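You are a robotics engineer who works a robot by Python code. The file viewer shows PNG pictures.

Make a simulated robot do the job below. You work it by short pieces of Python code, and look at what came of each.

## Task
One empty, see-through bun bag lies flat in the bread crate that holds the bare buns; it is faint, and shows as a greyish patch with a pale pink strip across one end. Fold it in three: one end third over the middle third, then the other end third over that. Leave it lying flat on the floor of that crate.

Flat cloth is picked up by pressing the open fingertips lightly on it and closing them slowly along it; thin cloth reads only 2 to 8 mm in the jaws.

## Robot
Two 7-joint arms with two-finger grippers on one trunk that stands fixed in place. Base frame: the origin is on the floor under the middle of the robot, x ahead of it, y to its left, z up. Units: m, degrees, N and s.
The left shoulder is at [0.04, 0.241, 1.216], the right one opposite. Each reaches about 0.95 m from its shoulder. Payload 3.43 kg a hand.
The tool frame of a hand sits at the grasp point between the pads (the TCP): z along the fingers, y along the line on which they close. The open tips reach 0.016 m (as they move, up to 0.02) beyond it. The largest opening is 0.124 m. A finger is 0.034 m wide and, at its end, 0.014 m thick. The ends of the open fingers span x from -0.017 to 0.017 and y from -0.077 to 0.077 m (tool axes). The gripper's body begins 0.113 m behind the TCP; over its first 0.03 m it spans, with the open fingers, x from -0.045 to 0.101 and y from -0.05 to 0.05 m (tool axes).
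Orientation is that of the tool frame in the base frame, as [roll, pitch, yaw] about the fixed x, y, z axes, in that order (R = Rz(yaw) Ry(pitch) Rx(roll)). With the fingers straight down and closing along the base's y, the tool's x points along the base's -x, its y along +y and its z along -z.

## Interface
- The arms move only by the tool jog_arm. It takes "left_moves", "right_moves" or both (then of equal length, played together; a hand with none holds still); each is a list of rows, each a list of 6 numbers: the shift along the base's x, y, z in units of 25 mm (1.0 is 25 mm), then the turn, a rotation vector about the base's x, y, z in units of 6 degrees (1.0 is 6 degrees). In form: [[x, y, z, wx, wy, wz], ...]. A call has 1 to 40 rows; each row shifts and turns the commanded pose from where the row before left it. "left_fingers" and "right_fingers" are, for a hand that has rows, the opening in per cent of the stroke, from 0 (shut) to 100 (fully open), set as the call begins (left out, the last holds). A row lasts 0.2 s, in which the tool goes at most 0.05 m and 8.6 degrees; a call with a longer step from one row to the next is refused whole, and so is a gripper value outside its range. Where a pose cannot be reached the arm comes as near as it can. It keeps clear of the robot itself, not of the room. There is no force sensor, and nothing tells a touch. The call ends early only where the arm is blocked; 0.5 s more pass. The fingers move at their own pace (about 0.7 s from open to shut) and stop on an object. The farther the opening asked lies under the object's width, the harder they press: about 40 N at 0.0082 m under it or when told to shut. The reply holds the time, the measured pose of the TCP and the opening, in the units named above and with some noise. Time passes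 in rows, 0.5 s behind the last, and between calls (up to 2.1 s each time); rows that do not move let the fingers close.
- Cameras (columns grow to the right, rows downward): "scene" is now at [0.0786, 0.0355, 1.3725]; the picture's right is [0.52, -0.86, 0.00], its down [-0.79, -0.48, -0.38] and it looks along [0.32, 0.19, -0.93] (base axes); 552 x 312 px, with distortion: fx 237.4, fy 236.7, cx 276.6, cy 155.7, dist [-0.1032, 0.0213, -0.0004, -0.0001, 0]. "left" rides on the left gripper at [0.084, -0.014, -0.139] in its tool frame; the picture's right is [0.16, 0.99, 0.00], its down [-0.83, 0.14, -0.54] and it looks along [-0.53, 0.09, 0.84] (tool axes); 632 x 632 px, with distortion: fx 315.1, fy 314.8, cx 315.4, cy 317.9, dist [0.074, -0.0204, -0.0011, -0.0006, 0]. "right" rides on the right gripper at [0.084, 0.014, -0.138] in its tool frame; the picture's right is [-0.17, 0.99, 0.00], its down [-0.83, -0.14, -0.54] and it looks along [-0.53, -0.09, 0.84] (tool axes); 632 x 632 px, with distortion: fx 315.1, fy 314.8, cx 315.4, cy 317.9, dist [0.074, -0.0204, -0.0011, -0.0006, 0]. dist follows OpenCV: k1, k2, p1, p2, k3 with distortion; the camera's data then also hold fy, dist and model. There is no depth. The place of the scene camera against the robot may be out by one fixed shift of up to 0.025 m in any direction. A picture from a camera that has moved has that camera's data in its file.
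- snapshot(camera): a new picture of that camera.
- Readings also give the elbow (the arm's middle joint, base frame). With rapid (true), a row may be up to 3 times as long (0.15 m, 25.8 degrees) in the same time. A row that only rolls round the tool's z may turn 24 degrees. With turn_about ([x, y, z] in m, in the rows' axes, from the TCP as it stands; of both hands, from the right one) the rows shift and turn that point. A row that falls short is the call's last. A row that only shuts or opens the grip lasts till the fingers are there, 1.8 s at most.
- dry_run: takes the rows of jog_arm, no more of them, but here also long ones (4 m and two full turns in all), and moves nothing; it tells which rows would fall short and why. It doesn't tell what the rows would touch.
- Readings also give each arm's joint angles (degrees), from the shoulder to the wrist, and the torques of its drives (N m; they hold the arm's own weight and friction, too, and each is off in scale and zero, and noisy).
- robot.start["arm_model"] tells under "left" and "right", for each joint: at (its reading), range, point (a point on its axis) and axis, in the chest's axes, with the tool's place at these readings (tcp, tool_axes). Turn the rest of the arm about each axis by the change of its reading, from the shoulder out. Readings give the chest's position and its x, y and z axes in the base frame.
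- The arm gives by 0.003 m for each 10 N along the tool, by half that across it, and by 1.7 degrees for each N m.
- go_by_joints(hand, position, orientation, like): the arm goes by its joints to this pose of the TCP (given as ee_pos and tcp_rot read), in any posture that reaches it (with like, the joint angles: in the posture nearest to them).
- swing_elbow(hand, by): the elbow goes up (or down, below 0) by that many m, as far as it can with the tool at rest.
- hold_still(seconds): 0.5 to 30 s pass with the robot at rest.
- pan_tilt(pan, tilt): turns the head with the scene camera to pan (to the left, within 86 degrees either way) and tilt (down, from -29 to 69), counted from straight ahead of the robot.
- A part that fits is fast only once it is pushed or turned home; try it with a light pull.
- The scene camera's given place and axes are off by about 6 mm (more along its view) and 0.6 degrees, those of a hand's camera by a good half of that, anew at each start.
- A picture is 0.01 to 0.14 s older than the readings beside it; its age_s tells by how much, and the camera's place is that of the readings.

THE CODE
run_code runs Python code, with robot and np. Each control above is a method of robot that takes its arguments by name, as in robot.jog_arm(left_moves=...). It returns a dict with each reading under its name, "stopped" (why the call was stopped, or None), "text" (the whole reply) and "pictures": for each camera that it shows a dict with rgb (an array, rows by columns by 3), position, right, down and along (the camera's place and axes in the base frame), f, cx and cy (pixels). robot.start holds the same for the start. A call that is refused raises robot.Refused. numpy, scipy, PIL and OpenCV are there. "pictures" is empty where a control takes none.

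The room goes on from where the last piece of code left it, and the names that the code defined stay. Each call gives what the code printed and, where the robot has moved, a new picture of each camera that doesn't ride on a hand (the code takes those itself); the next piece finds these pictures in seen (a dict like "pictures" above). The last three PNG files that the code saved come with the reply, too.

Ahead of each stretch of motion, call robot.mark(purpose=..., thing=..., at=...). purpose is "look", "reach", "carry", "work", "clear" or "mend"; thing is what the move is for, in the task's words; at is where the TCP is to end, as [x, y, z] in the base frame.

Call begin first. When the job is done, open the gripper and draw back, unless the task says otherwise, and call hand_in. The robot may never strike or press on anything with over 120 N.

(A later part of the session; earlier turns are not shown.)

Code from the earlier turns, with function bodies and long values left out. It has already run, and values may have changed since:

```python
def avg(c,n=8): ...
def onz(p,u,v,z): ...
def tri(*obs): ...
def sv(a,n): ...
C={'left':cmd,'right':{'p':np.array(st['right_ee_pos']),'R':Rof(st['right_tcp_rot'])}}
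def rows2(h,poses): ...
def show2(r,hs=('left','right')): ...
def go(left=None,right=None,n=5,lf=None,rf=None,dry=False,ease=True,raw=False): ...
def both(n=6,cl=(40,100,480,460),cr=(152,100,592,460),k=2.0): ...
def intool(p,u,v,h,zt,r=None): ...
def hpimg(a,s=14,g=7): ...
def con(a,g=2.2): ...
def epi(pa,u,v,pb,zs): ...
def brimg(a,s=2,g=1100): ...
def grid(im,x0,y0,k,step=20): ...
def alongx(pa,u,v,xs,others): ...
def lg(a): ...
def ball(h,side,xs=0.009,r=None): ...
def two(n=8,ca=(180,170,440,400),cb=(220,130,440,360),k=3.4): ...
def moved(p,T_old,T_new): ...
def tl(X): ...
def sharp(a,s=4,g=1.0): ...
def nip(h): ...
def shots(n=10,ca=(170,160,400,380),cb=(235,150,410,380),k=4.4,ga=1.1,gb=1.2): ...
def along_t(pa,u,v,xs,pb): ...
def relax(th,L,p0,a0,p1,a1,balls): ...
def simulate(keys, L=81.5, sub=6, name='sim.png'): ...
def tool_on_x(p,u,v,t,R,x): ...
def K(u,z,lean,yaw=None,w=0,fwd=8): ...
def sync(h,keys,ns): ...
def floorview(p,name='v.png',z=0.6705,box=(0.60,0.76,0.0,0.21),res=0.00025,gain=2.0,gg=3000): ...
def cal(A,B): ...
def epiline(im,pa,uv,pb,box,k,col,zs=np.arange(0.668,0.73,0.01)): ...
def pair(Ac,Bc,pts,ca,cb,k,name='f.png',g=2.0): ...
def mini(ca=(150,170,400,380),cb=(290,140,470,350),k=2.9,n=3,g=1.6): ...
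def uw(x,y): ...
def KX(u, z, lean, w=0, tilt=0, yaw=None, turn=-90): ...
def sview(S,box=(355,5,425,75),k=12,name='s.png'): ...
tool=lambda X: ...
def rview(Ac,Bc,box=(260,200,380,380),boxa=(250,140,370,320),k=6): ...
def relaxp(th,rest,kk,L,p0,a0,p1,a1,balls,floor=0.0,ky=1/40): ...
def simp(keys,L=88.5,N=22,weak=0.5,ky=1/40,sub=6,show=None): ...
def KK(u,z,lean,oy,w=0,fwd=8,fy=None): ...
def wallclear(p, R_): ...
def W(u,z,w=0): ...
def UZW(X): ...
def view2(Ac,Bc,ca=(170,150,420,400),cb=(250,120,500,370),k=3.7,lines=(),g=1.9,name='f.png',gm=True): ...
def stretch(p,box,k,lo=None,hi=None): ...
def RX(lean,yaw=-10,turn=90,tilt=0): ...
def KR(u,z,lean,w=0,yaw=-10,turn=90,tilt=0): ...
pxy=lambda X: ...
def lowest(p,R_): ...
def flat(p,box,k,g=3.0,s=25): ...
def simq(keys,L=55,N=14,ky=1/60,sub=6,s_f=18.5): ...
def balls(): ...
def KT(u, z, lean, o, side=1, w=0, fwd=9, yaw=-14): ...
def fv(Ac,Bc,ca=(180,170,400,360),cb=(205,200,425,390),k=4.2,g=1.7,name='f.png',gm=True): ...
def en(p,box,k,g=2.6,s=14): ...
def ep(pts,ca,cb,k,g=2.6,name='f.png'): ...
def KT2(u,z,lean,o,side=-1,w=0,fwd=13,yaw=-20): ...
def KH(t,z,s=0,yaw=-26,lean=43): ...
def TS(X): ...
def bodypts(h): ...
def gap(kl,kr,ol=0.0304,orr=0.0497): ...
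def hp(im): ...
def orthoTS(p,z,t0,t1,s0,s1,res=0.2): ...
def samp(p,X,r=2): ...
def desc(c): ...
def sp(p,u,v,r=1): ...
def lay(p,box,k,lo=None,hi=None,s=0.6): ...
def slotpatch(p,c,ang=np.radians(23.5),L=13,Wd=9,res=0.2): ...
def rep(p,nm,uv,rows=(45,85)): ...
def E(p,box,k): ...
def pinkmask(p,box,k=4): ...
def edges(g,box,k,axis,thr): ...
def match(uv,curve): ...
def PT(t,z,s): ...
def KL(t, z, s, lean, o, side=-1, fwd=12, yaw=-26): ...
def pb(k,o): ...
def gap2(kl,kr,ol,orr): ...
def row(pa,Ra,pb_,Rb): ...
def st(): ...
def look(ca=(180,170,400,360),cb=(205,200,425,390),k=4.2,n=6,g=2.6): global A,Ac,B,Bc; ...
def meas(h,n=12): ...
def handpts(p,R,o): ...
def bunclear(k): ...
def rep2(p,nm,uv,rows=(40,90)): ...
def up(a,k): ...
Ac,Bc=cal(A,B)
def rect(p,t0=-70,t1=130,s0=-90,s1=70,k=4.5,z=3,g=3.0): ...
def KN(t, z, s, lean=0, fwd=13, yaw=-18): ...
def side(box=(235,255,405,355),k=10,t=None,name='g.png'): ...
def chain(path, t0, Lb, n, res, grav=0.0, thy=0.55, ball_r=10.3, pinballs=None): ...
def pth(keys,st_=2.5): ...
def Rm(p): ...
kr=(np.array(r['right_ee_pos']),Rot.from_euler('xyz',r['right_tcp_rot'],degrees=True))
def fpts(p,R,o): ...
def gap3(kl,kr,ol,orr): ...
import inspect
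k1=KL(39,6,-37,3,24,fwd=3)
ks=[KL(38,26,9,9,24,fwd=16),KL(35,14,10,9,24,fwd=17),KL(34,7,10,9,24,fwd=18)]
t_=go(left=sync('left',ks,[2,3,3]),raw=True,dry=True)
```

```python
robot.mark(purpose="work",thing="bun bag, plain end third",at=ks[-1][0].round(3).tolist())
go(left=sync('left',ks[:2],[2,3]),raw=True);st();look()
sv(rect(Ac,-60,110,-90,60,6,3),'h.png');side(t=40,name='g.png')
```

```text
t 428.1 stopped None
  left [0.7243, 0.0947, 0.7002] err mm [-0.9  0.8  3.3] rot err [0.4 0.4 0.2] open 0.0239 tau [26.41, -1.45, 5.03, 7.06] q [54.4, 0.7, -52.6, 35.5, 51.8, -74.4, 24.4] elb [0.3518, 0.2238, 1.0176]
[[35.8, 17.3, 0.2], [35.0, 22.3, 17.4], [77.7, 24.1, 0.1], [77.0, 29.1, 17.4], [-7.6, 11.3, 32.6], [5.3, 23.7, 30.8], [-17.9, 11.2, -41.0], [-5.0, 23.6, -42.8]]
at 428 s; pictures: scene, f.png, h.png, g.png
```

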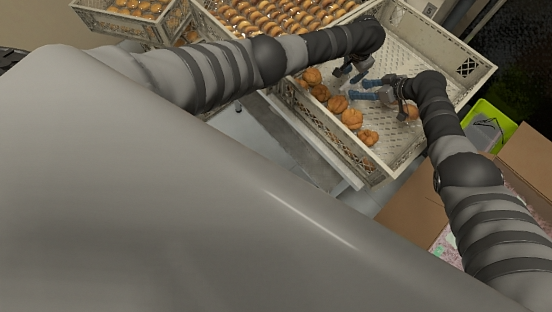

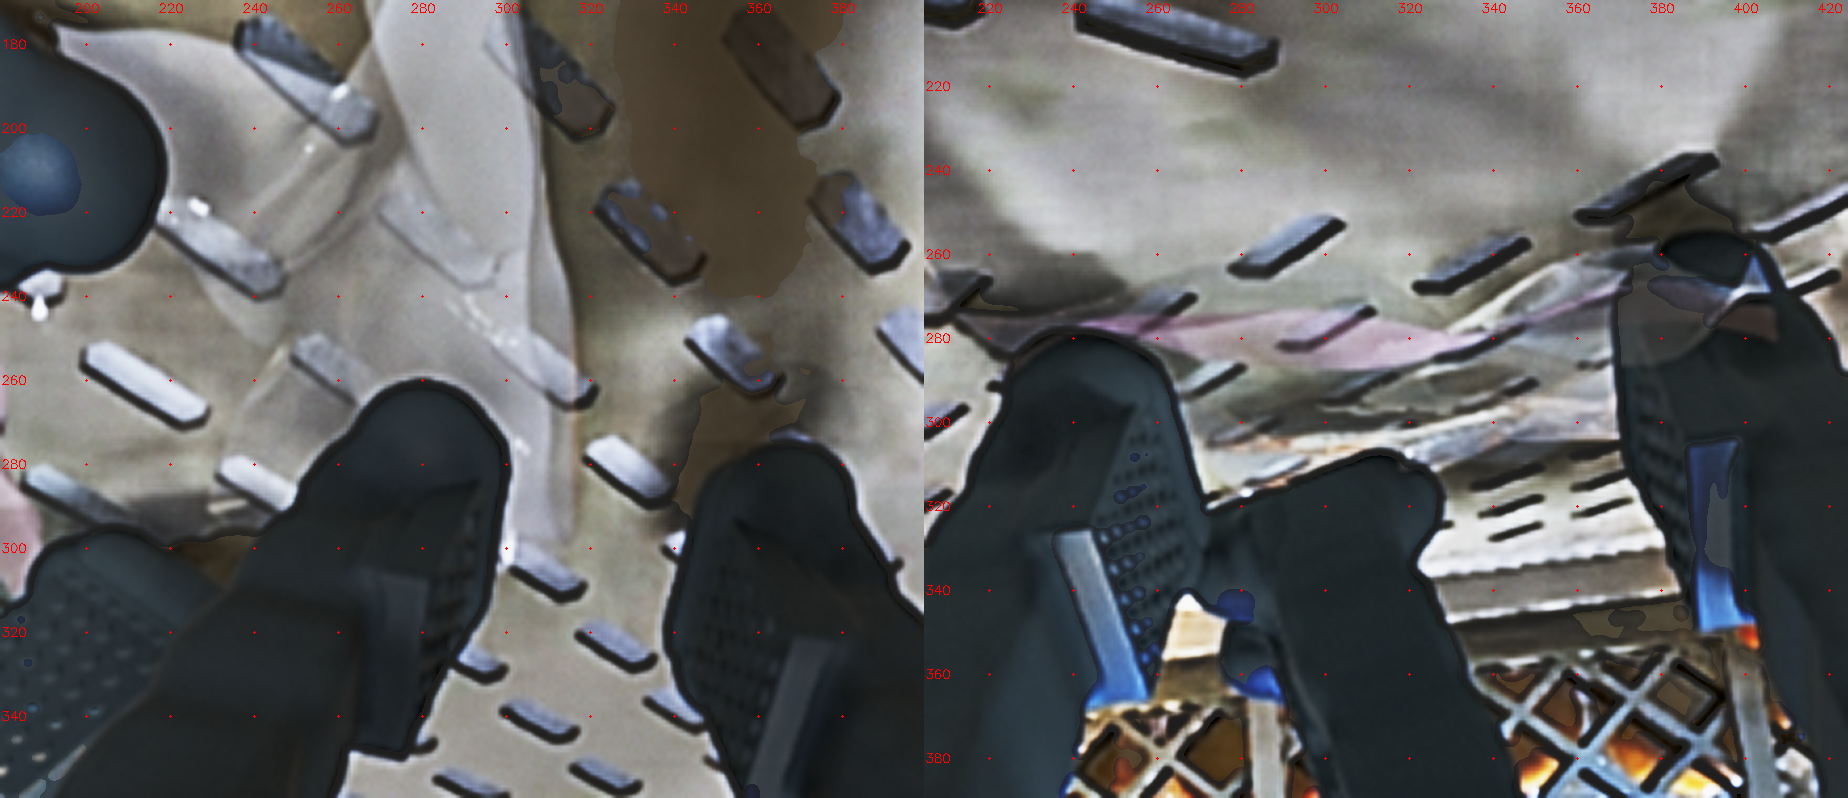

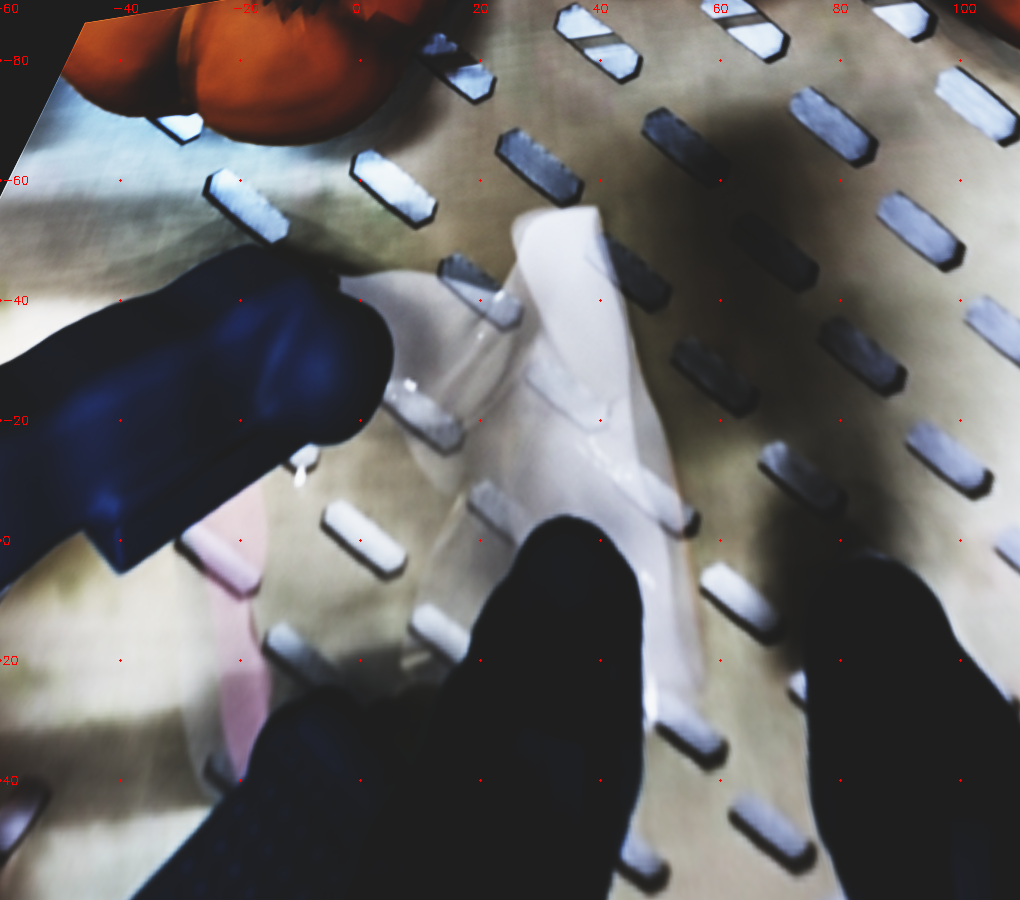

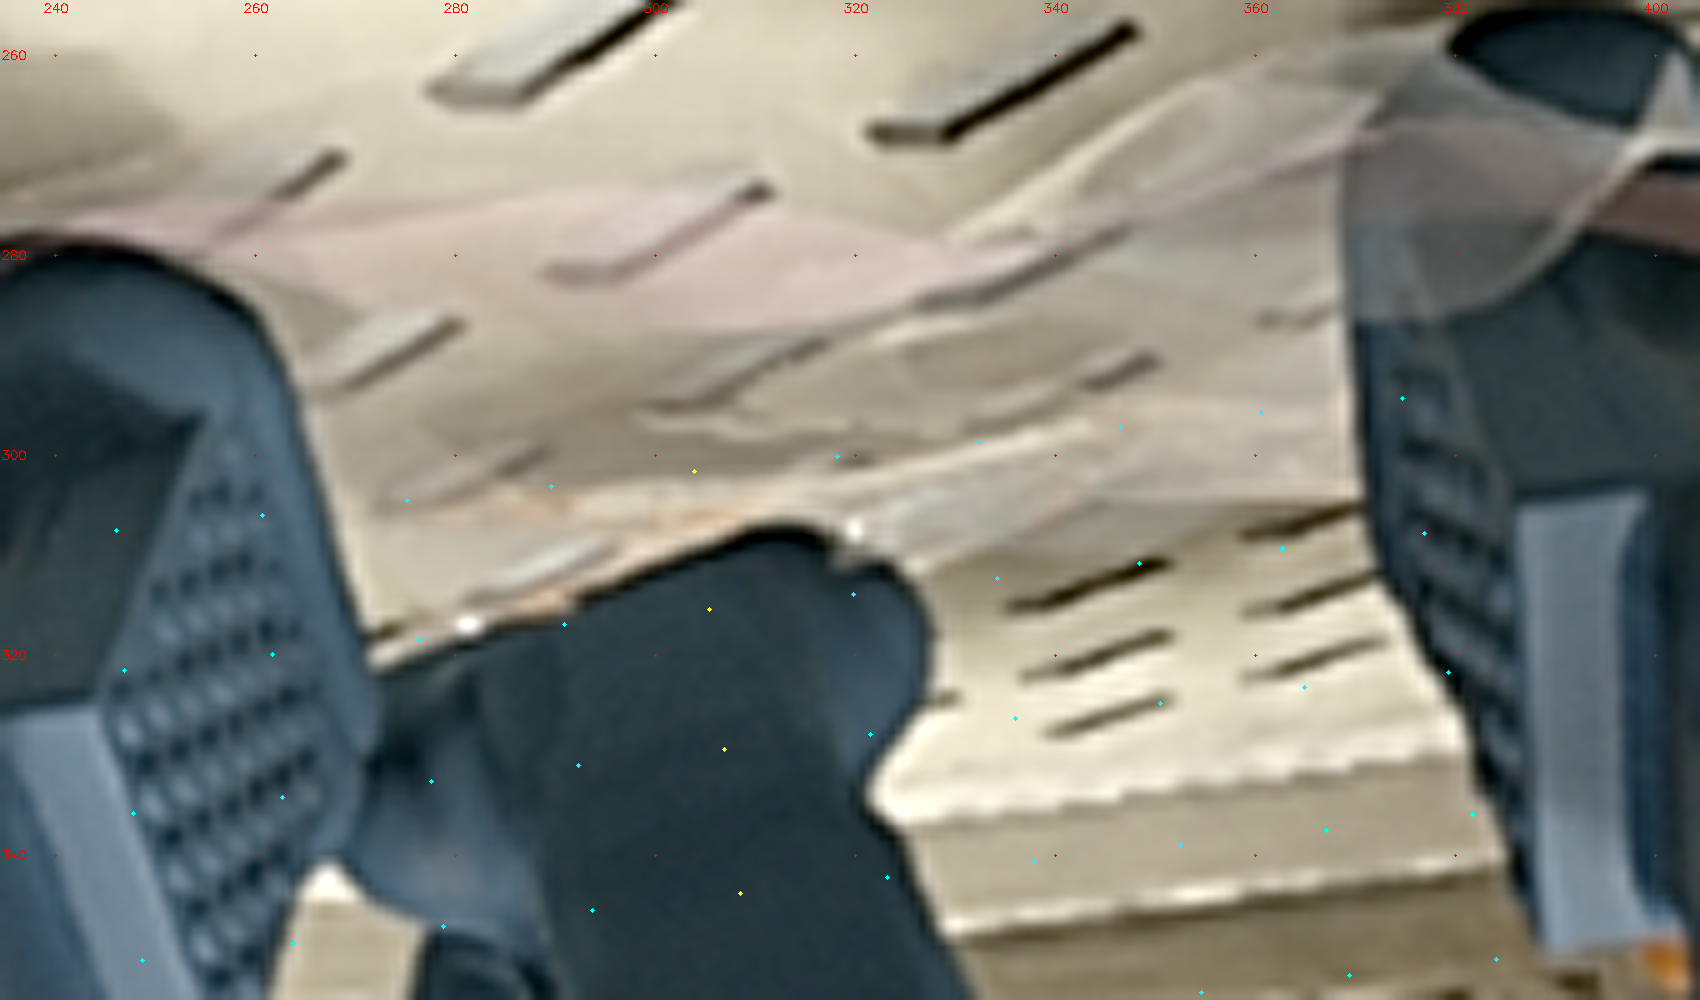

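```python
ks=[KL(34,5.5,10,9,24,fwd=18),KL(34,5.5,10,9,24,fwd=18)]
go(left=sync('left',ks,[3,1]),raw=True);st();look()
sv(rect(Ac,-60,110,-90,60,6,3),'h.png');side(t=40,name='g.png')
```

```text
t 429.5 stopped None
  left [0.7228, 0.0956, 0.6925] err mm [-1.8  2.5  4. ] rot err [0.2 0.4 0.3] open 0.0239 tau [23.31, -0.82, 4.94, 5.95] q [53.5, 1.2, -52.7, 36.1, 51.0, -72.2, 24.0] elb [0.3464, 0.2262, 1.0135]
[[35.9, 9.5, -1.3], [35.1, 14.9, 15.9], [77.9, 16.2, -1.4], [77.0, 21.5, 15.7], [-7.6, 11.3, 32.5], [5.3, 23.7, 30.7], [-18.0, 11.2, -41.0], [-5.0, 23.6, -42.9]]
at 430 s; pictures: scene, f.png, h.png, g.png
```

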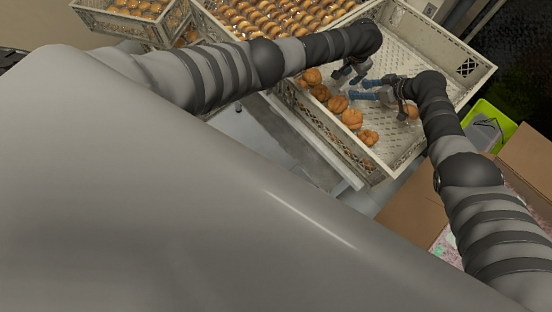

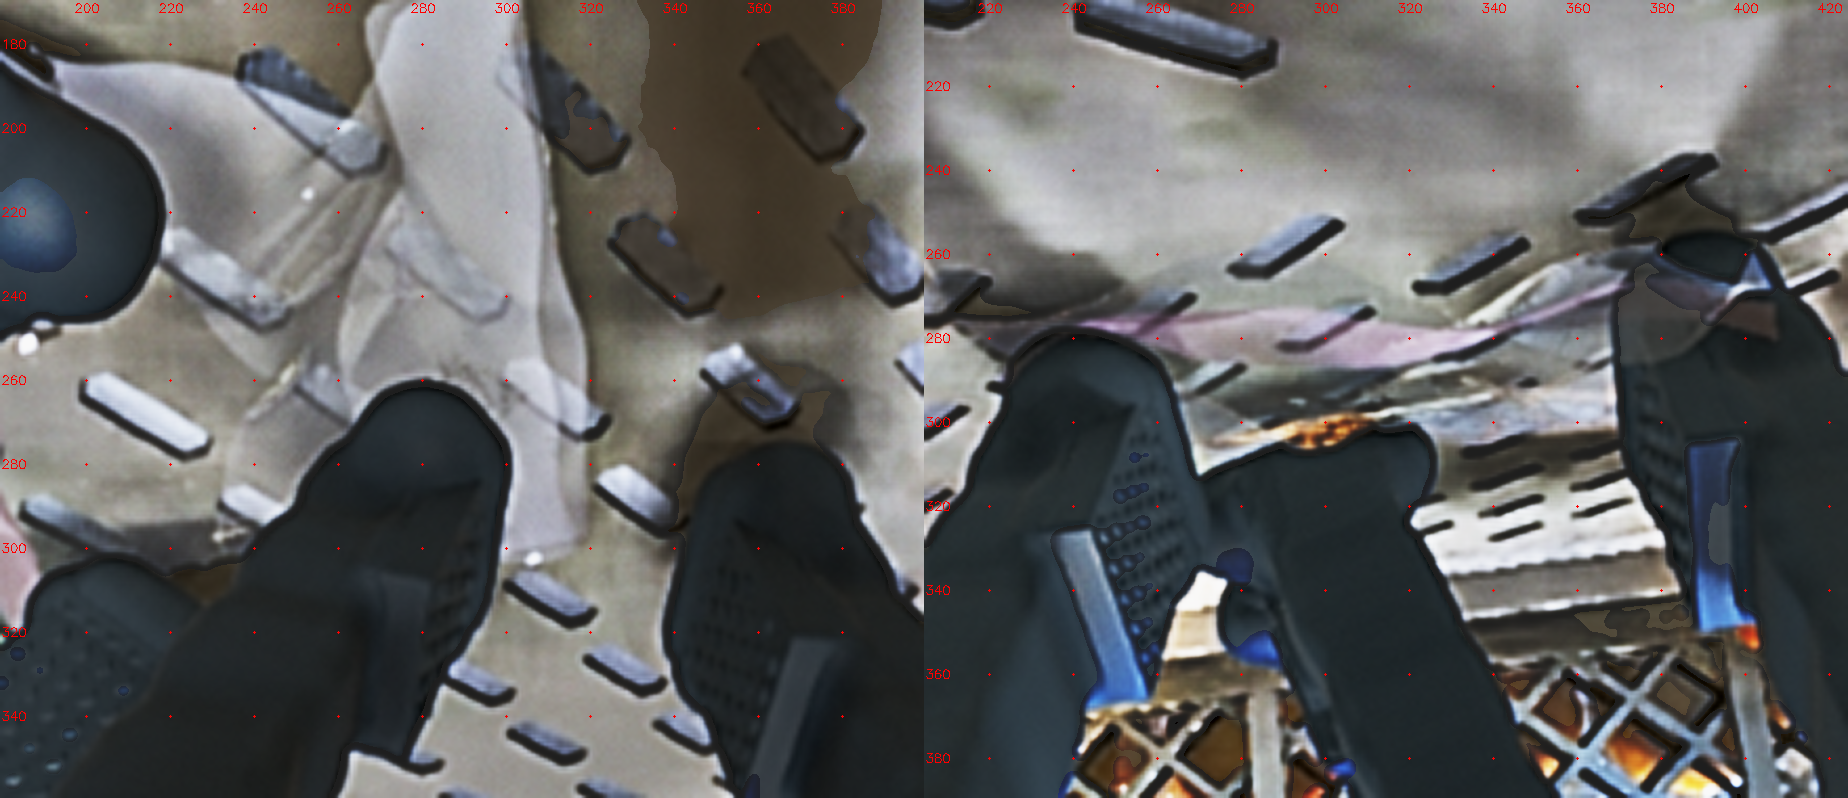

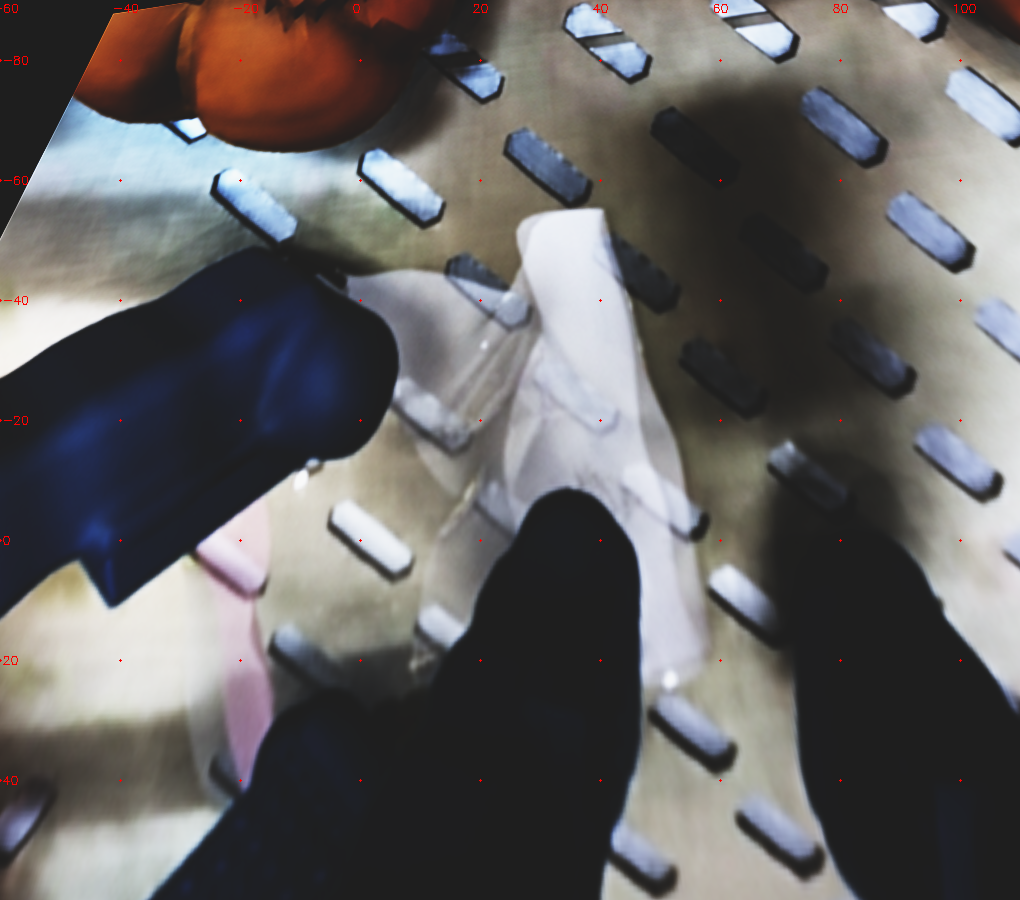

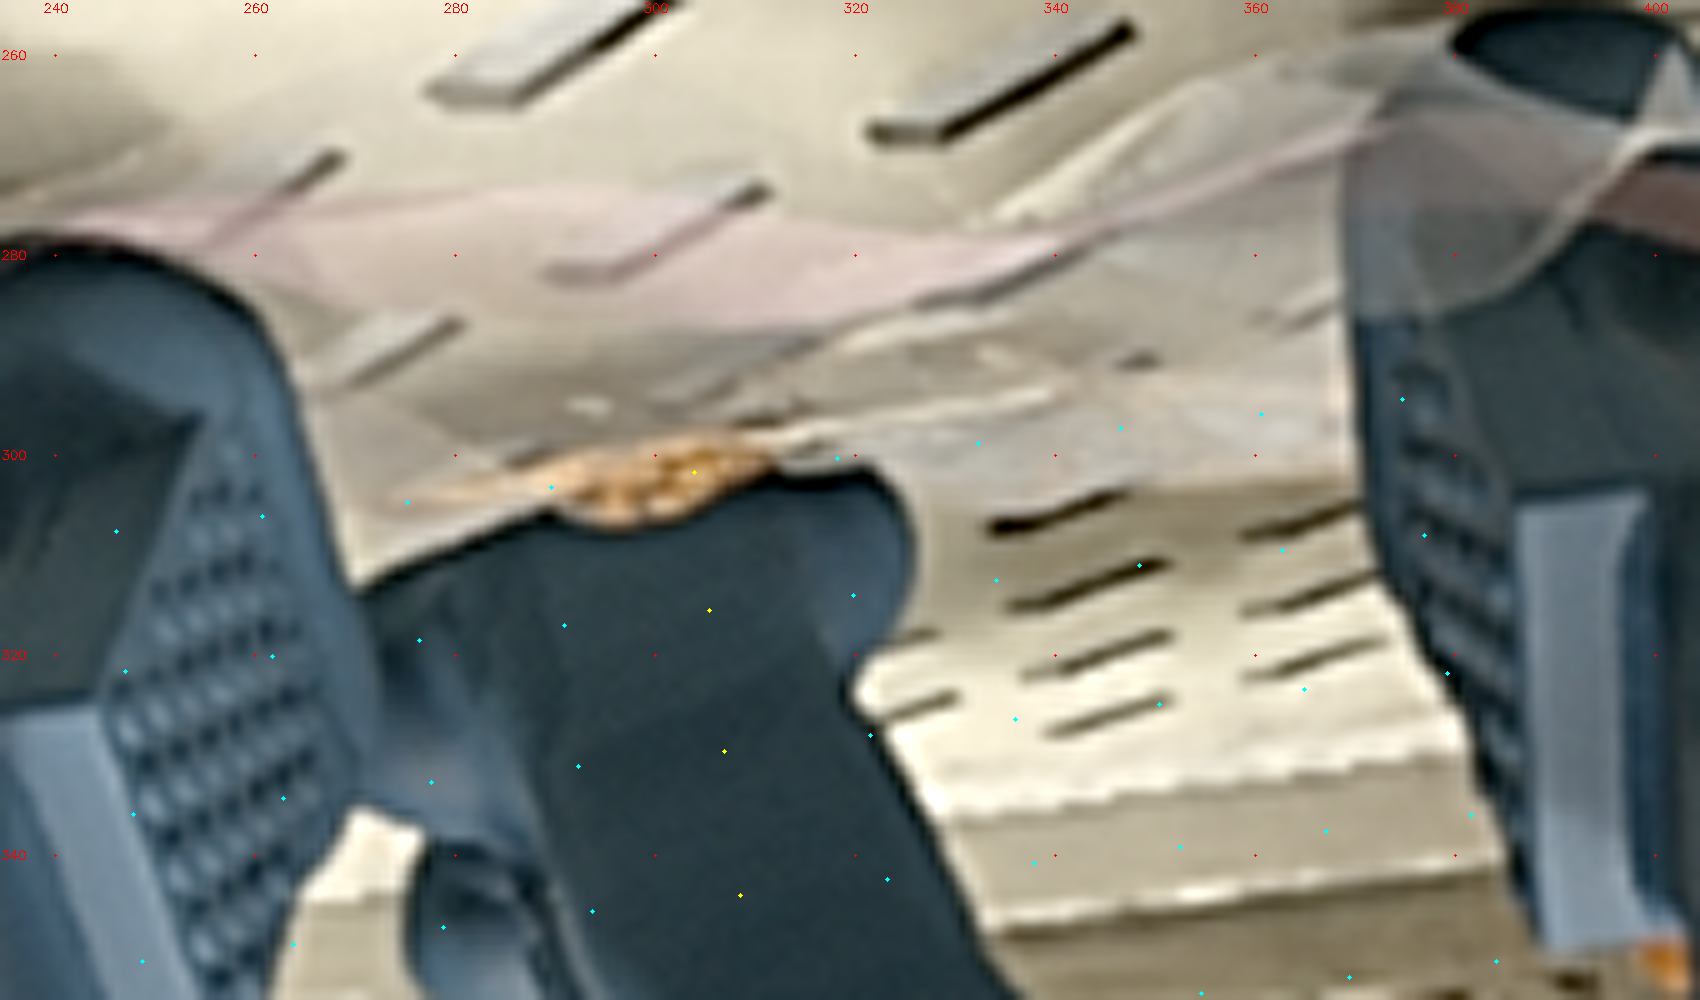

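```python
A=avg('left',12);B=avg('right',12);Ac,Bc=cal(A,B)
sv(rect(Ac,-60,40,-70,60,9,3,g=5),'h.png');side(box=(205,235,425,320),k=8,t=-30,name='g.png')
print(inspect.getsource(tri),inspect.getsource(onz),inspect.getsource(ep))
print(TS(np.array(Ac['position'])),TS(np.array(Bc['position'])))
```

```text
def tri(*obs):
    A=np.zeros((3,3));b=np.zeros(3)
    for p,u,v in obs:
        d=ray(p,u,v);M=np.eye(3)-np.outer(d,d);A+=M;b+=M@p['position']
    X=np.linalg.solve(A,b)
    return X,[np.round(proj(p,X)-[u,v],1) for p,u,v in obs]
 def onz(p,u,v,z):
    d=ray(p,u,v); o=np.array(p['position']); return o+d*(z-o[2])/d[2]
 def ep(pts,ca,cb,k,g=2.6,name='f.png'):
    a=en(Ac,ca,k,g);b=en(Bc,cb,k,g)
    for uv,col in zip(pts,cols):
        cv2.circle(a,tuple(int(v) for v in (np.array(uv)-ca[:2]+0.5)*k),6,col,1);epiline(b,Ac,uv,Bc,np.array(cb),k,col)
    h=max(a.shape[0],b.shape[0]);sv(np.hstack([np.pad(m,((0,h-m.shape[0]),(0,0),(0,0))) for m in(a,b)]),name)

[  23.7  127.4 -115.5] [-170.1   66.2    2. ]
at 430 s; pictures: h.png, g.png
```

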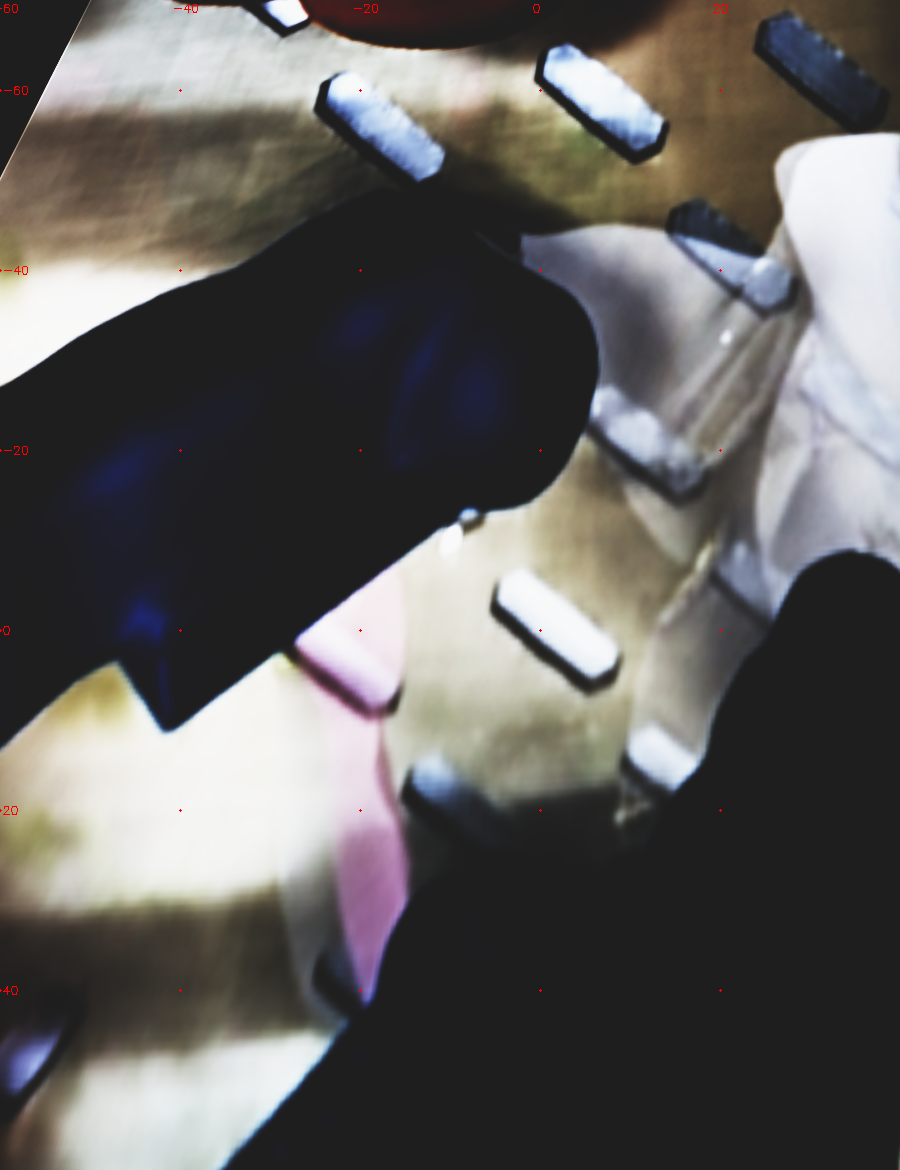

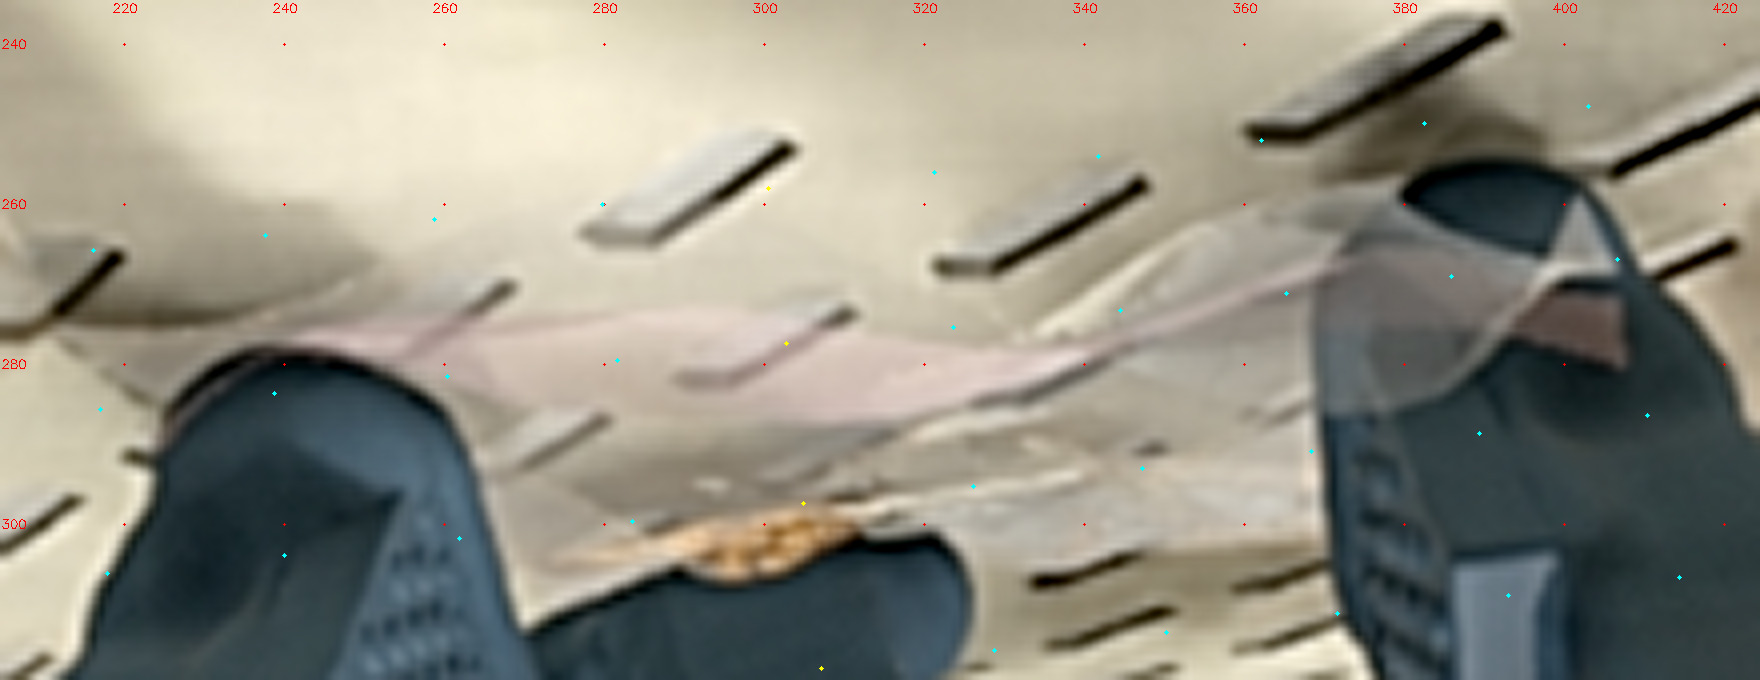

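```python
robot.mark(purpose="work",thing="bun bag, pink end third",at=C['right']['p'].round(3).tolist())
go(rf=38.5,n=3);st();look()
sv(rect(Ac,-60,40,-70,60,9,3,g=5),'h.png');side(box=(205,235,425,320),k=8,t=-30,name='g.png')
```

```text
t 435.1 stopped None
  right [0.6841, 0.0371, 0.6925] err mm [-0.1 -0.3  4.9] rot err [ 0.4 -0.3 -0.1] open 0.0454 tau [18.7, -1.8, 1.02, 4.7] q [50.4, -3.7, -33.7, 23.3, 86.2, -61.4, -60.8] elb [0.3369, -0.203, 1.0014]
[[35.9, 9.5, -1.1], [35.1, 14.9, 16.0], [77.8, 16.1, -1.4], [77.0, 21.5, 15.7], [-10.4, 11.4, 27.1], [2.6, 23.7, 25.3], [-19.1, 11.2, -36.2], [-6.1, 23.6, -38.0]]
at 435 s; pictures: scene, f.png, h.png, g.png
```

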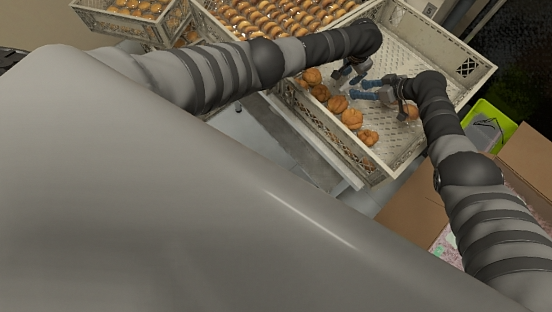

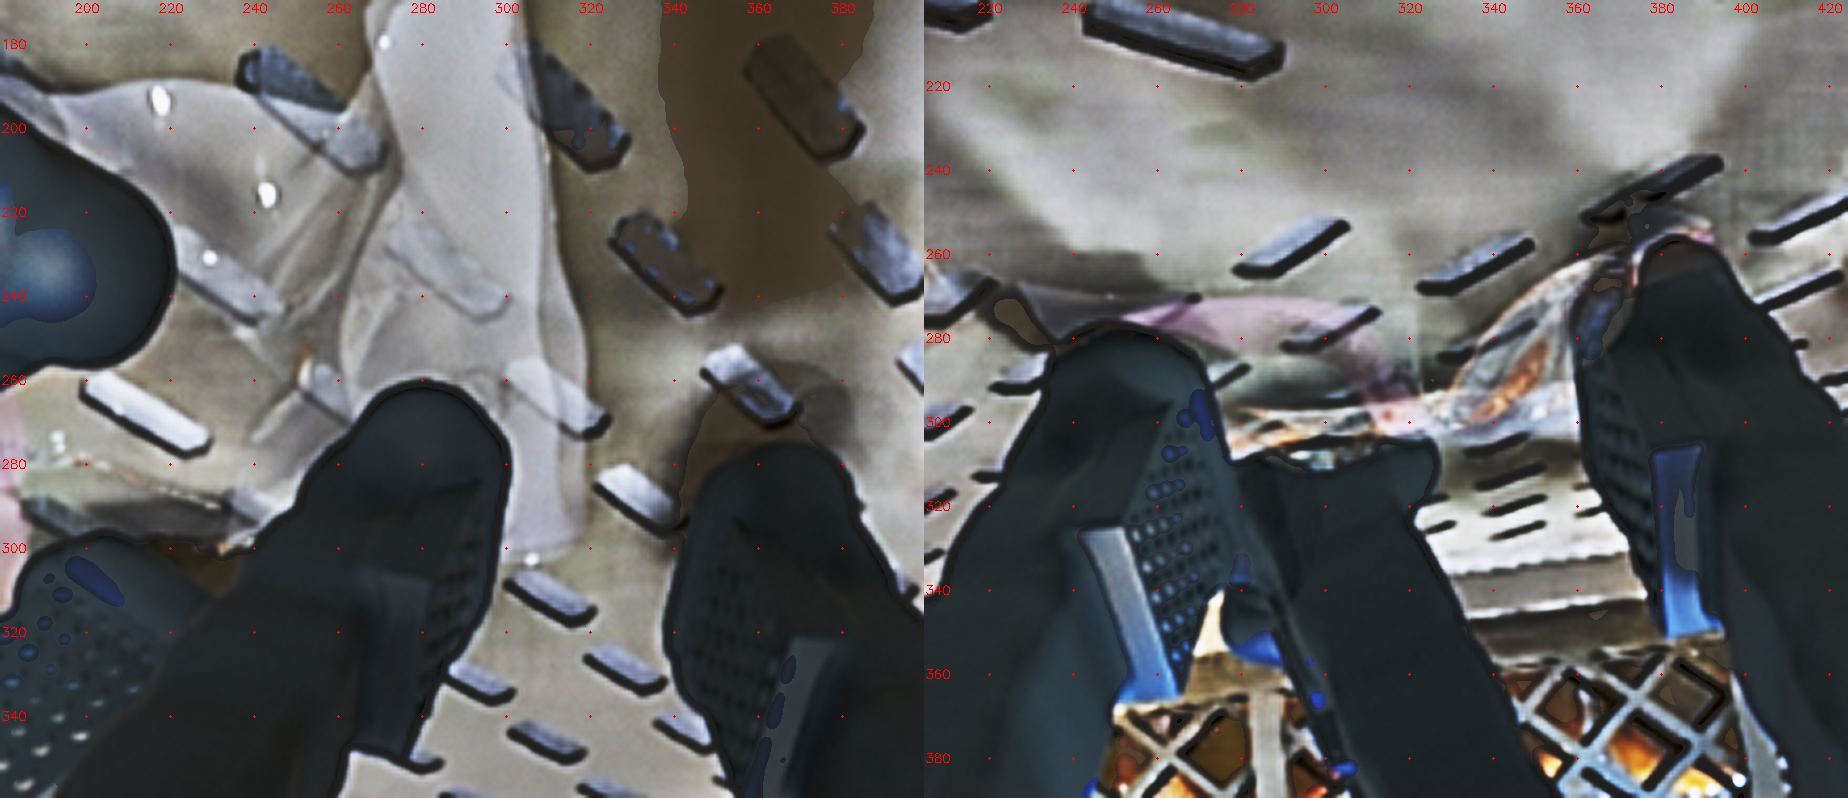

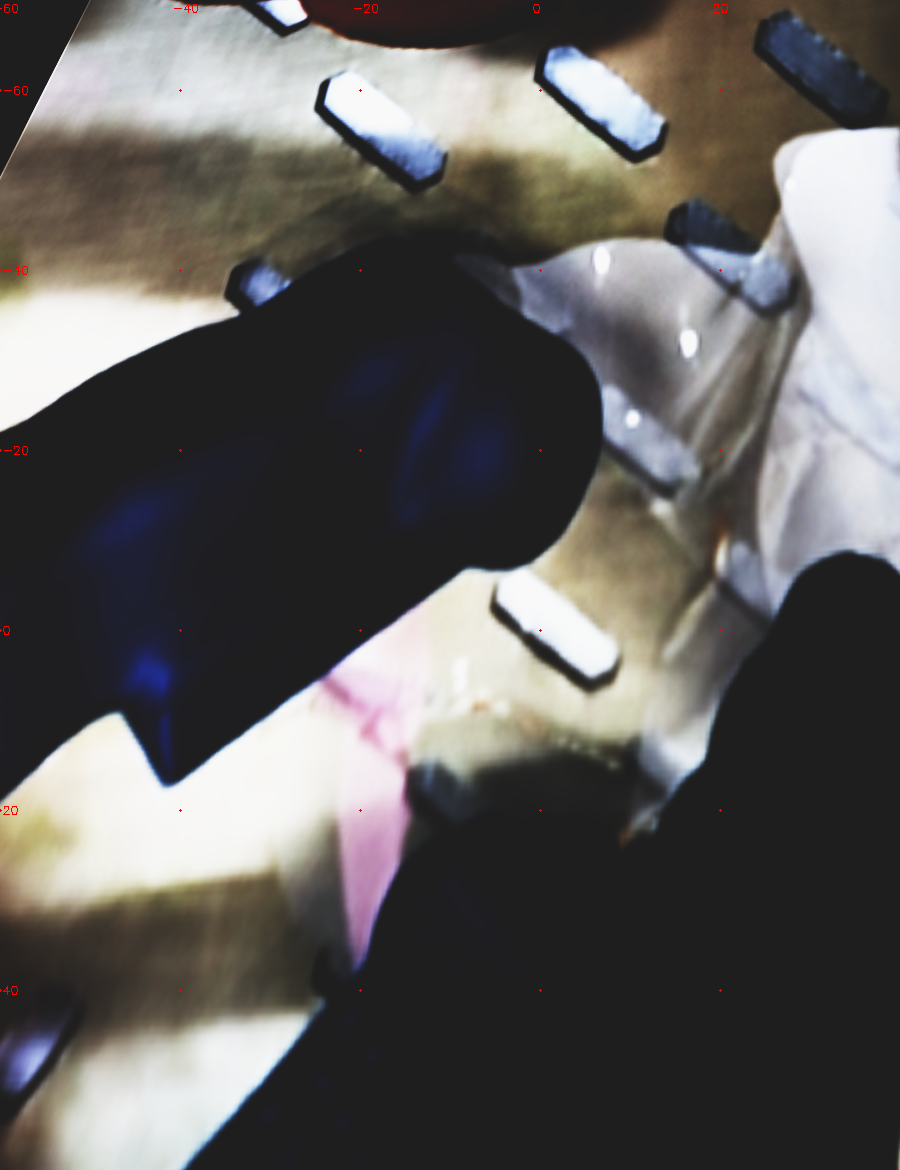

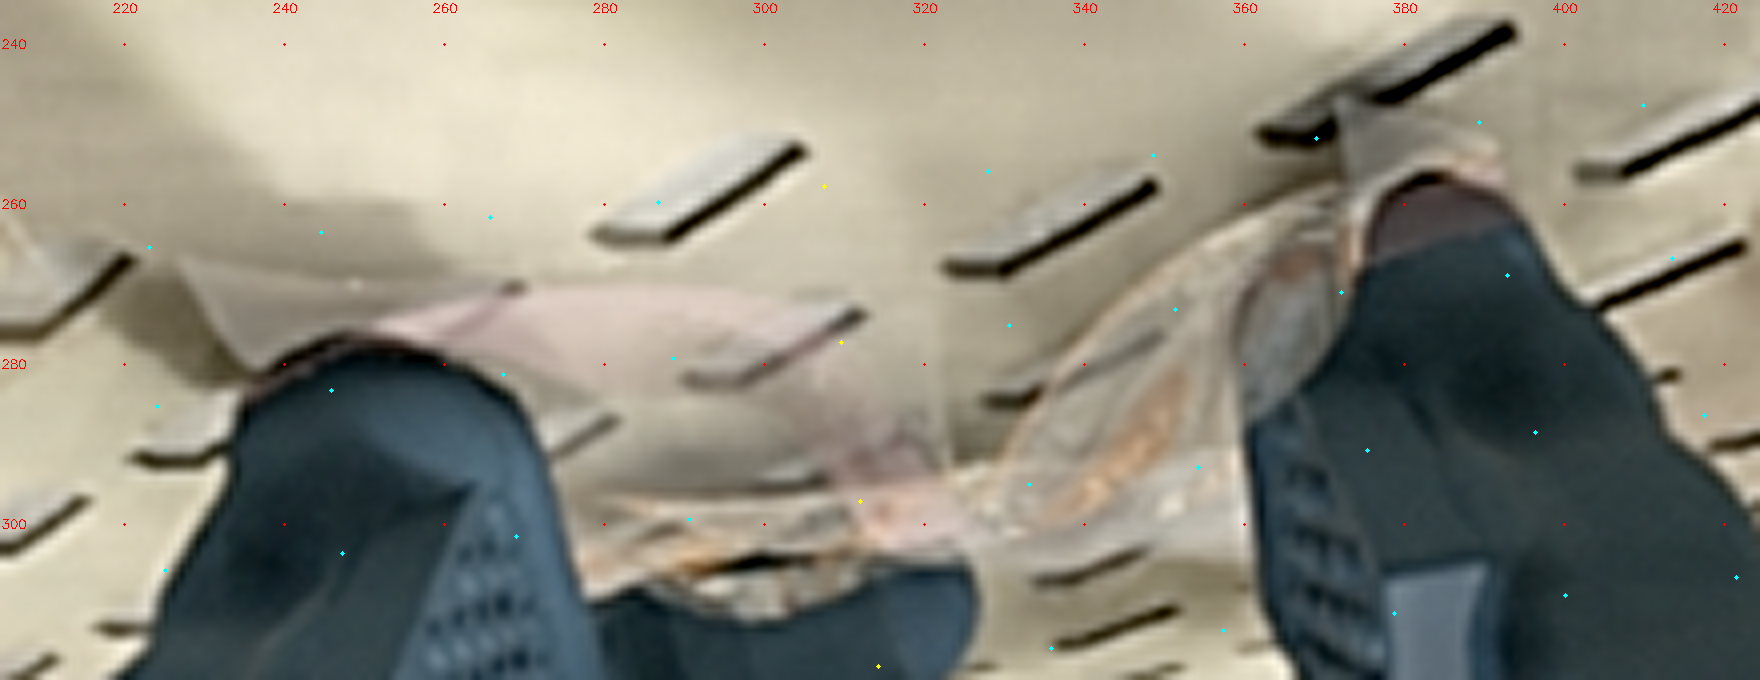

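```python
kr=(np.array(C['right']['p'])+[0,0,0.0049],C['right']['R'])
ks=[KL(34,17,8,8,24,fwd=17),KL(26,19,-6,4,24,fwd=13),KL(23,14,-9,3,24,fwd=12),KL(23,5.5,-9,3,24,fwd=12)]
for k in ks: print(pb(k,24),gap3(k,kr,24,45.4),wallclear(*k))
kl=ks[-1]
for a in [(-21,19,-9),(-18,28,-9),(-12,34,-9),(-5,38,-9),(0,39,-9)]:
    k=KH(a[0],a[1],s=a[2]);print(a,pb(k,2),gap3(kl,k,24,2),gap3(kl,k,24,25),bunclear(k))
go(left=sync('left',ks,[2,2,1,3]),raw=True,dry=True)
```

```text
[[34.3, 17.0, -0.6], [33.6, 22.2, 16.6], [76.5, 22.9, -0.6], [75.8, 28.1, 16.6]] (11.0, 35.7) (45, 236)
[[26.1, 19.0, -14.8], [25.8, 23.0, 2.8], [68.6, 22.0, -14.8], [68.4, 26.0, 2.7]] (11.6, 38.2) (46, 239)
[[23.1, 14.0, -17.8], [22.9, 17.7, -0.2], [65.6, 16.2, -17.8], [65.5, 20.0, -0.2]] (10.9, 36.6) (47, 239)
[[23.1, 5.5, -17.8], [22.9, 9.2, -0.2], [65.6, 7.7, -17.8], [65.5, 11.5, -0.2]] (10.0, 36.6) (47, 239)
(-21, 19, -9) [[-27.5, 12.9, 1.3], [-14.4, 25.1, 1.3], [-27.6, 12.9, -19.3], [-14.4, 25.1, -19.3]] (17.1, 51.1) (17.1, 51.1) [43, 33]
(-18, 28, -9) [[-24.6, 21.9, 1.3], [-11.4, 34.1, 1.3], [-24.6, 21.9, -19.3], [-11.5, 34.1, -19.3]] (13.7, 47.7) (13.7, 47.7) [49, 37]
(-12, 34, -9) [[-18.5, 27.9, 1.3], [-5.5, 40.1, 1.3], [-18.6, 27.9, -19.2], [-5.4, 40.1, -19.3]] (7.3, 41.6) (7.5, 41.6) [53, 41]
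(-5, 38, -9) [[-11.6, 31.9, 1.3], [1.6, 44.1, 1.3], [-11.6, 31.9, -19.3], [1.6, 44.1, -19.3]] (1.1, 34.3) (1.3, 34.3) [54, 45]
(0, 39, -9) [[-6.6, 32.9, 1.3], [6.6, 45.1, 1.3], [-6.5, 32.9, -19.3], [6.6, 45.1, -19.3]] (0.4, 29.3) (0.7, 29.3) [54, 46]
every row is in reach
at 435 s; pictures: scene
```

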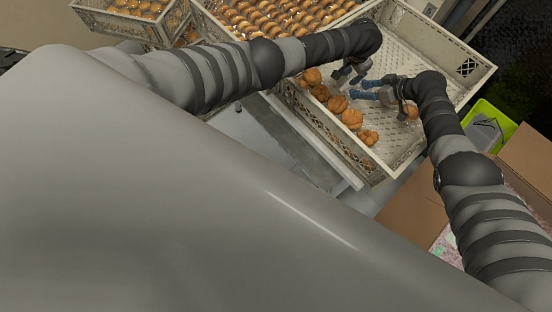

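```python
ks=[KL(34,17,8,8,24,fwd=17),KL(27,19,-5,3,24,fwd=12),KL(24,14,-8,0,24,fwd=10),KL(24,5.5,-8,0,24,fwd=10)]
for k in ks: print(pb(k,24),gap3(k,kr,24,45.4),wallclear(*k))
t_=go(left=sync('left',ks,[2,2,1,3]),raw=True,dry=True)
if 'every row' not in t_:
    ks=[KL(34,17,8,8,24,fwd=17),KL(27,19,-5,3,24,fwd=14),KL(24,14,-8,1,24,fwd=13),KL(24,5.5,-8,1,24,fwd=13)]
    t_=go(left=sync('left',ks,[2,2,1,3]),raw=True,dry=True)
if 'every row' in t_:
    robot.mark(purpose="work",thing="bun bag, middle third (hold down)",at=ks[-1][0].round(3).tolist())
    go(left=sync('left',ks,[2,2,1,3]),raw=True);st();look(ca=(150,190,370,380))
    sv(rect(Ac,-60,80,-70,60,7,3,g=4),'h.png');side(box=(205,235,425,320),k=8,t=-25,name='g.png')
```

```text
[[34.3, 17.0, -0.6], [33.6, 22.2, 16.6], [76.5, 22.9, -0.6], [75.8, 28.1, 16.6]] (11.0, 35.7) (45, 236)
[[27.1, 19.0, -13.8], [26.9, 22.7, 3.8], [69.6, 21.2, -13.8], [69.4, 25.0, 3.8]] (11.3, 40.7) (44, 243)
[[24.0, 14.0, -16.9], [24.0, 17.1, 0.8], [66.5, 14.0, -16.8], [66.6, 17.1, 0.9]] (10.3, 43.3) (41, 247)
[[24.0, 5.5, -16.9], [24.0, 8.6, 0.8], [66.5, 5.5, -16.8], [66.6, 8.6, 0.9]] (11.5, 43.1) (41, 247)
every row is in reach
t 437.1 stopped None
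  left [0.7037, 0.0945, 0.6891] err mm [-2.2  1.6  4.7] rot err [0.4 0.1 0.1] open 0.0239 tau [25.85, -1.04, 3.73, 6.15] q [59.3, -4.3, -46.5, 18.6, 60.8, -75.3, 13.2] elb [0.3614, 0.1907, 1.0516]
[[24.6, 10.1, -19.5], [24.6, 13.2, -1.8], [67.1, 10.3, -19.6], [67.1, 13.4, -1.8], [-10.4, 11.4, 27.1], [2.6, 23.7, 25.3], [-19.1, 11.2, -36.2], [-6.1, 23.6, -38.0]]
at 437 s; pictures: scene, f.png, h.png, g.png
```

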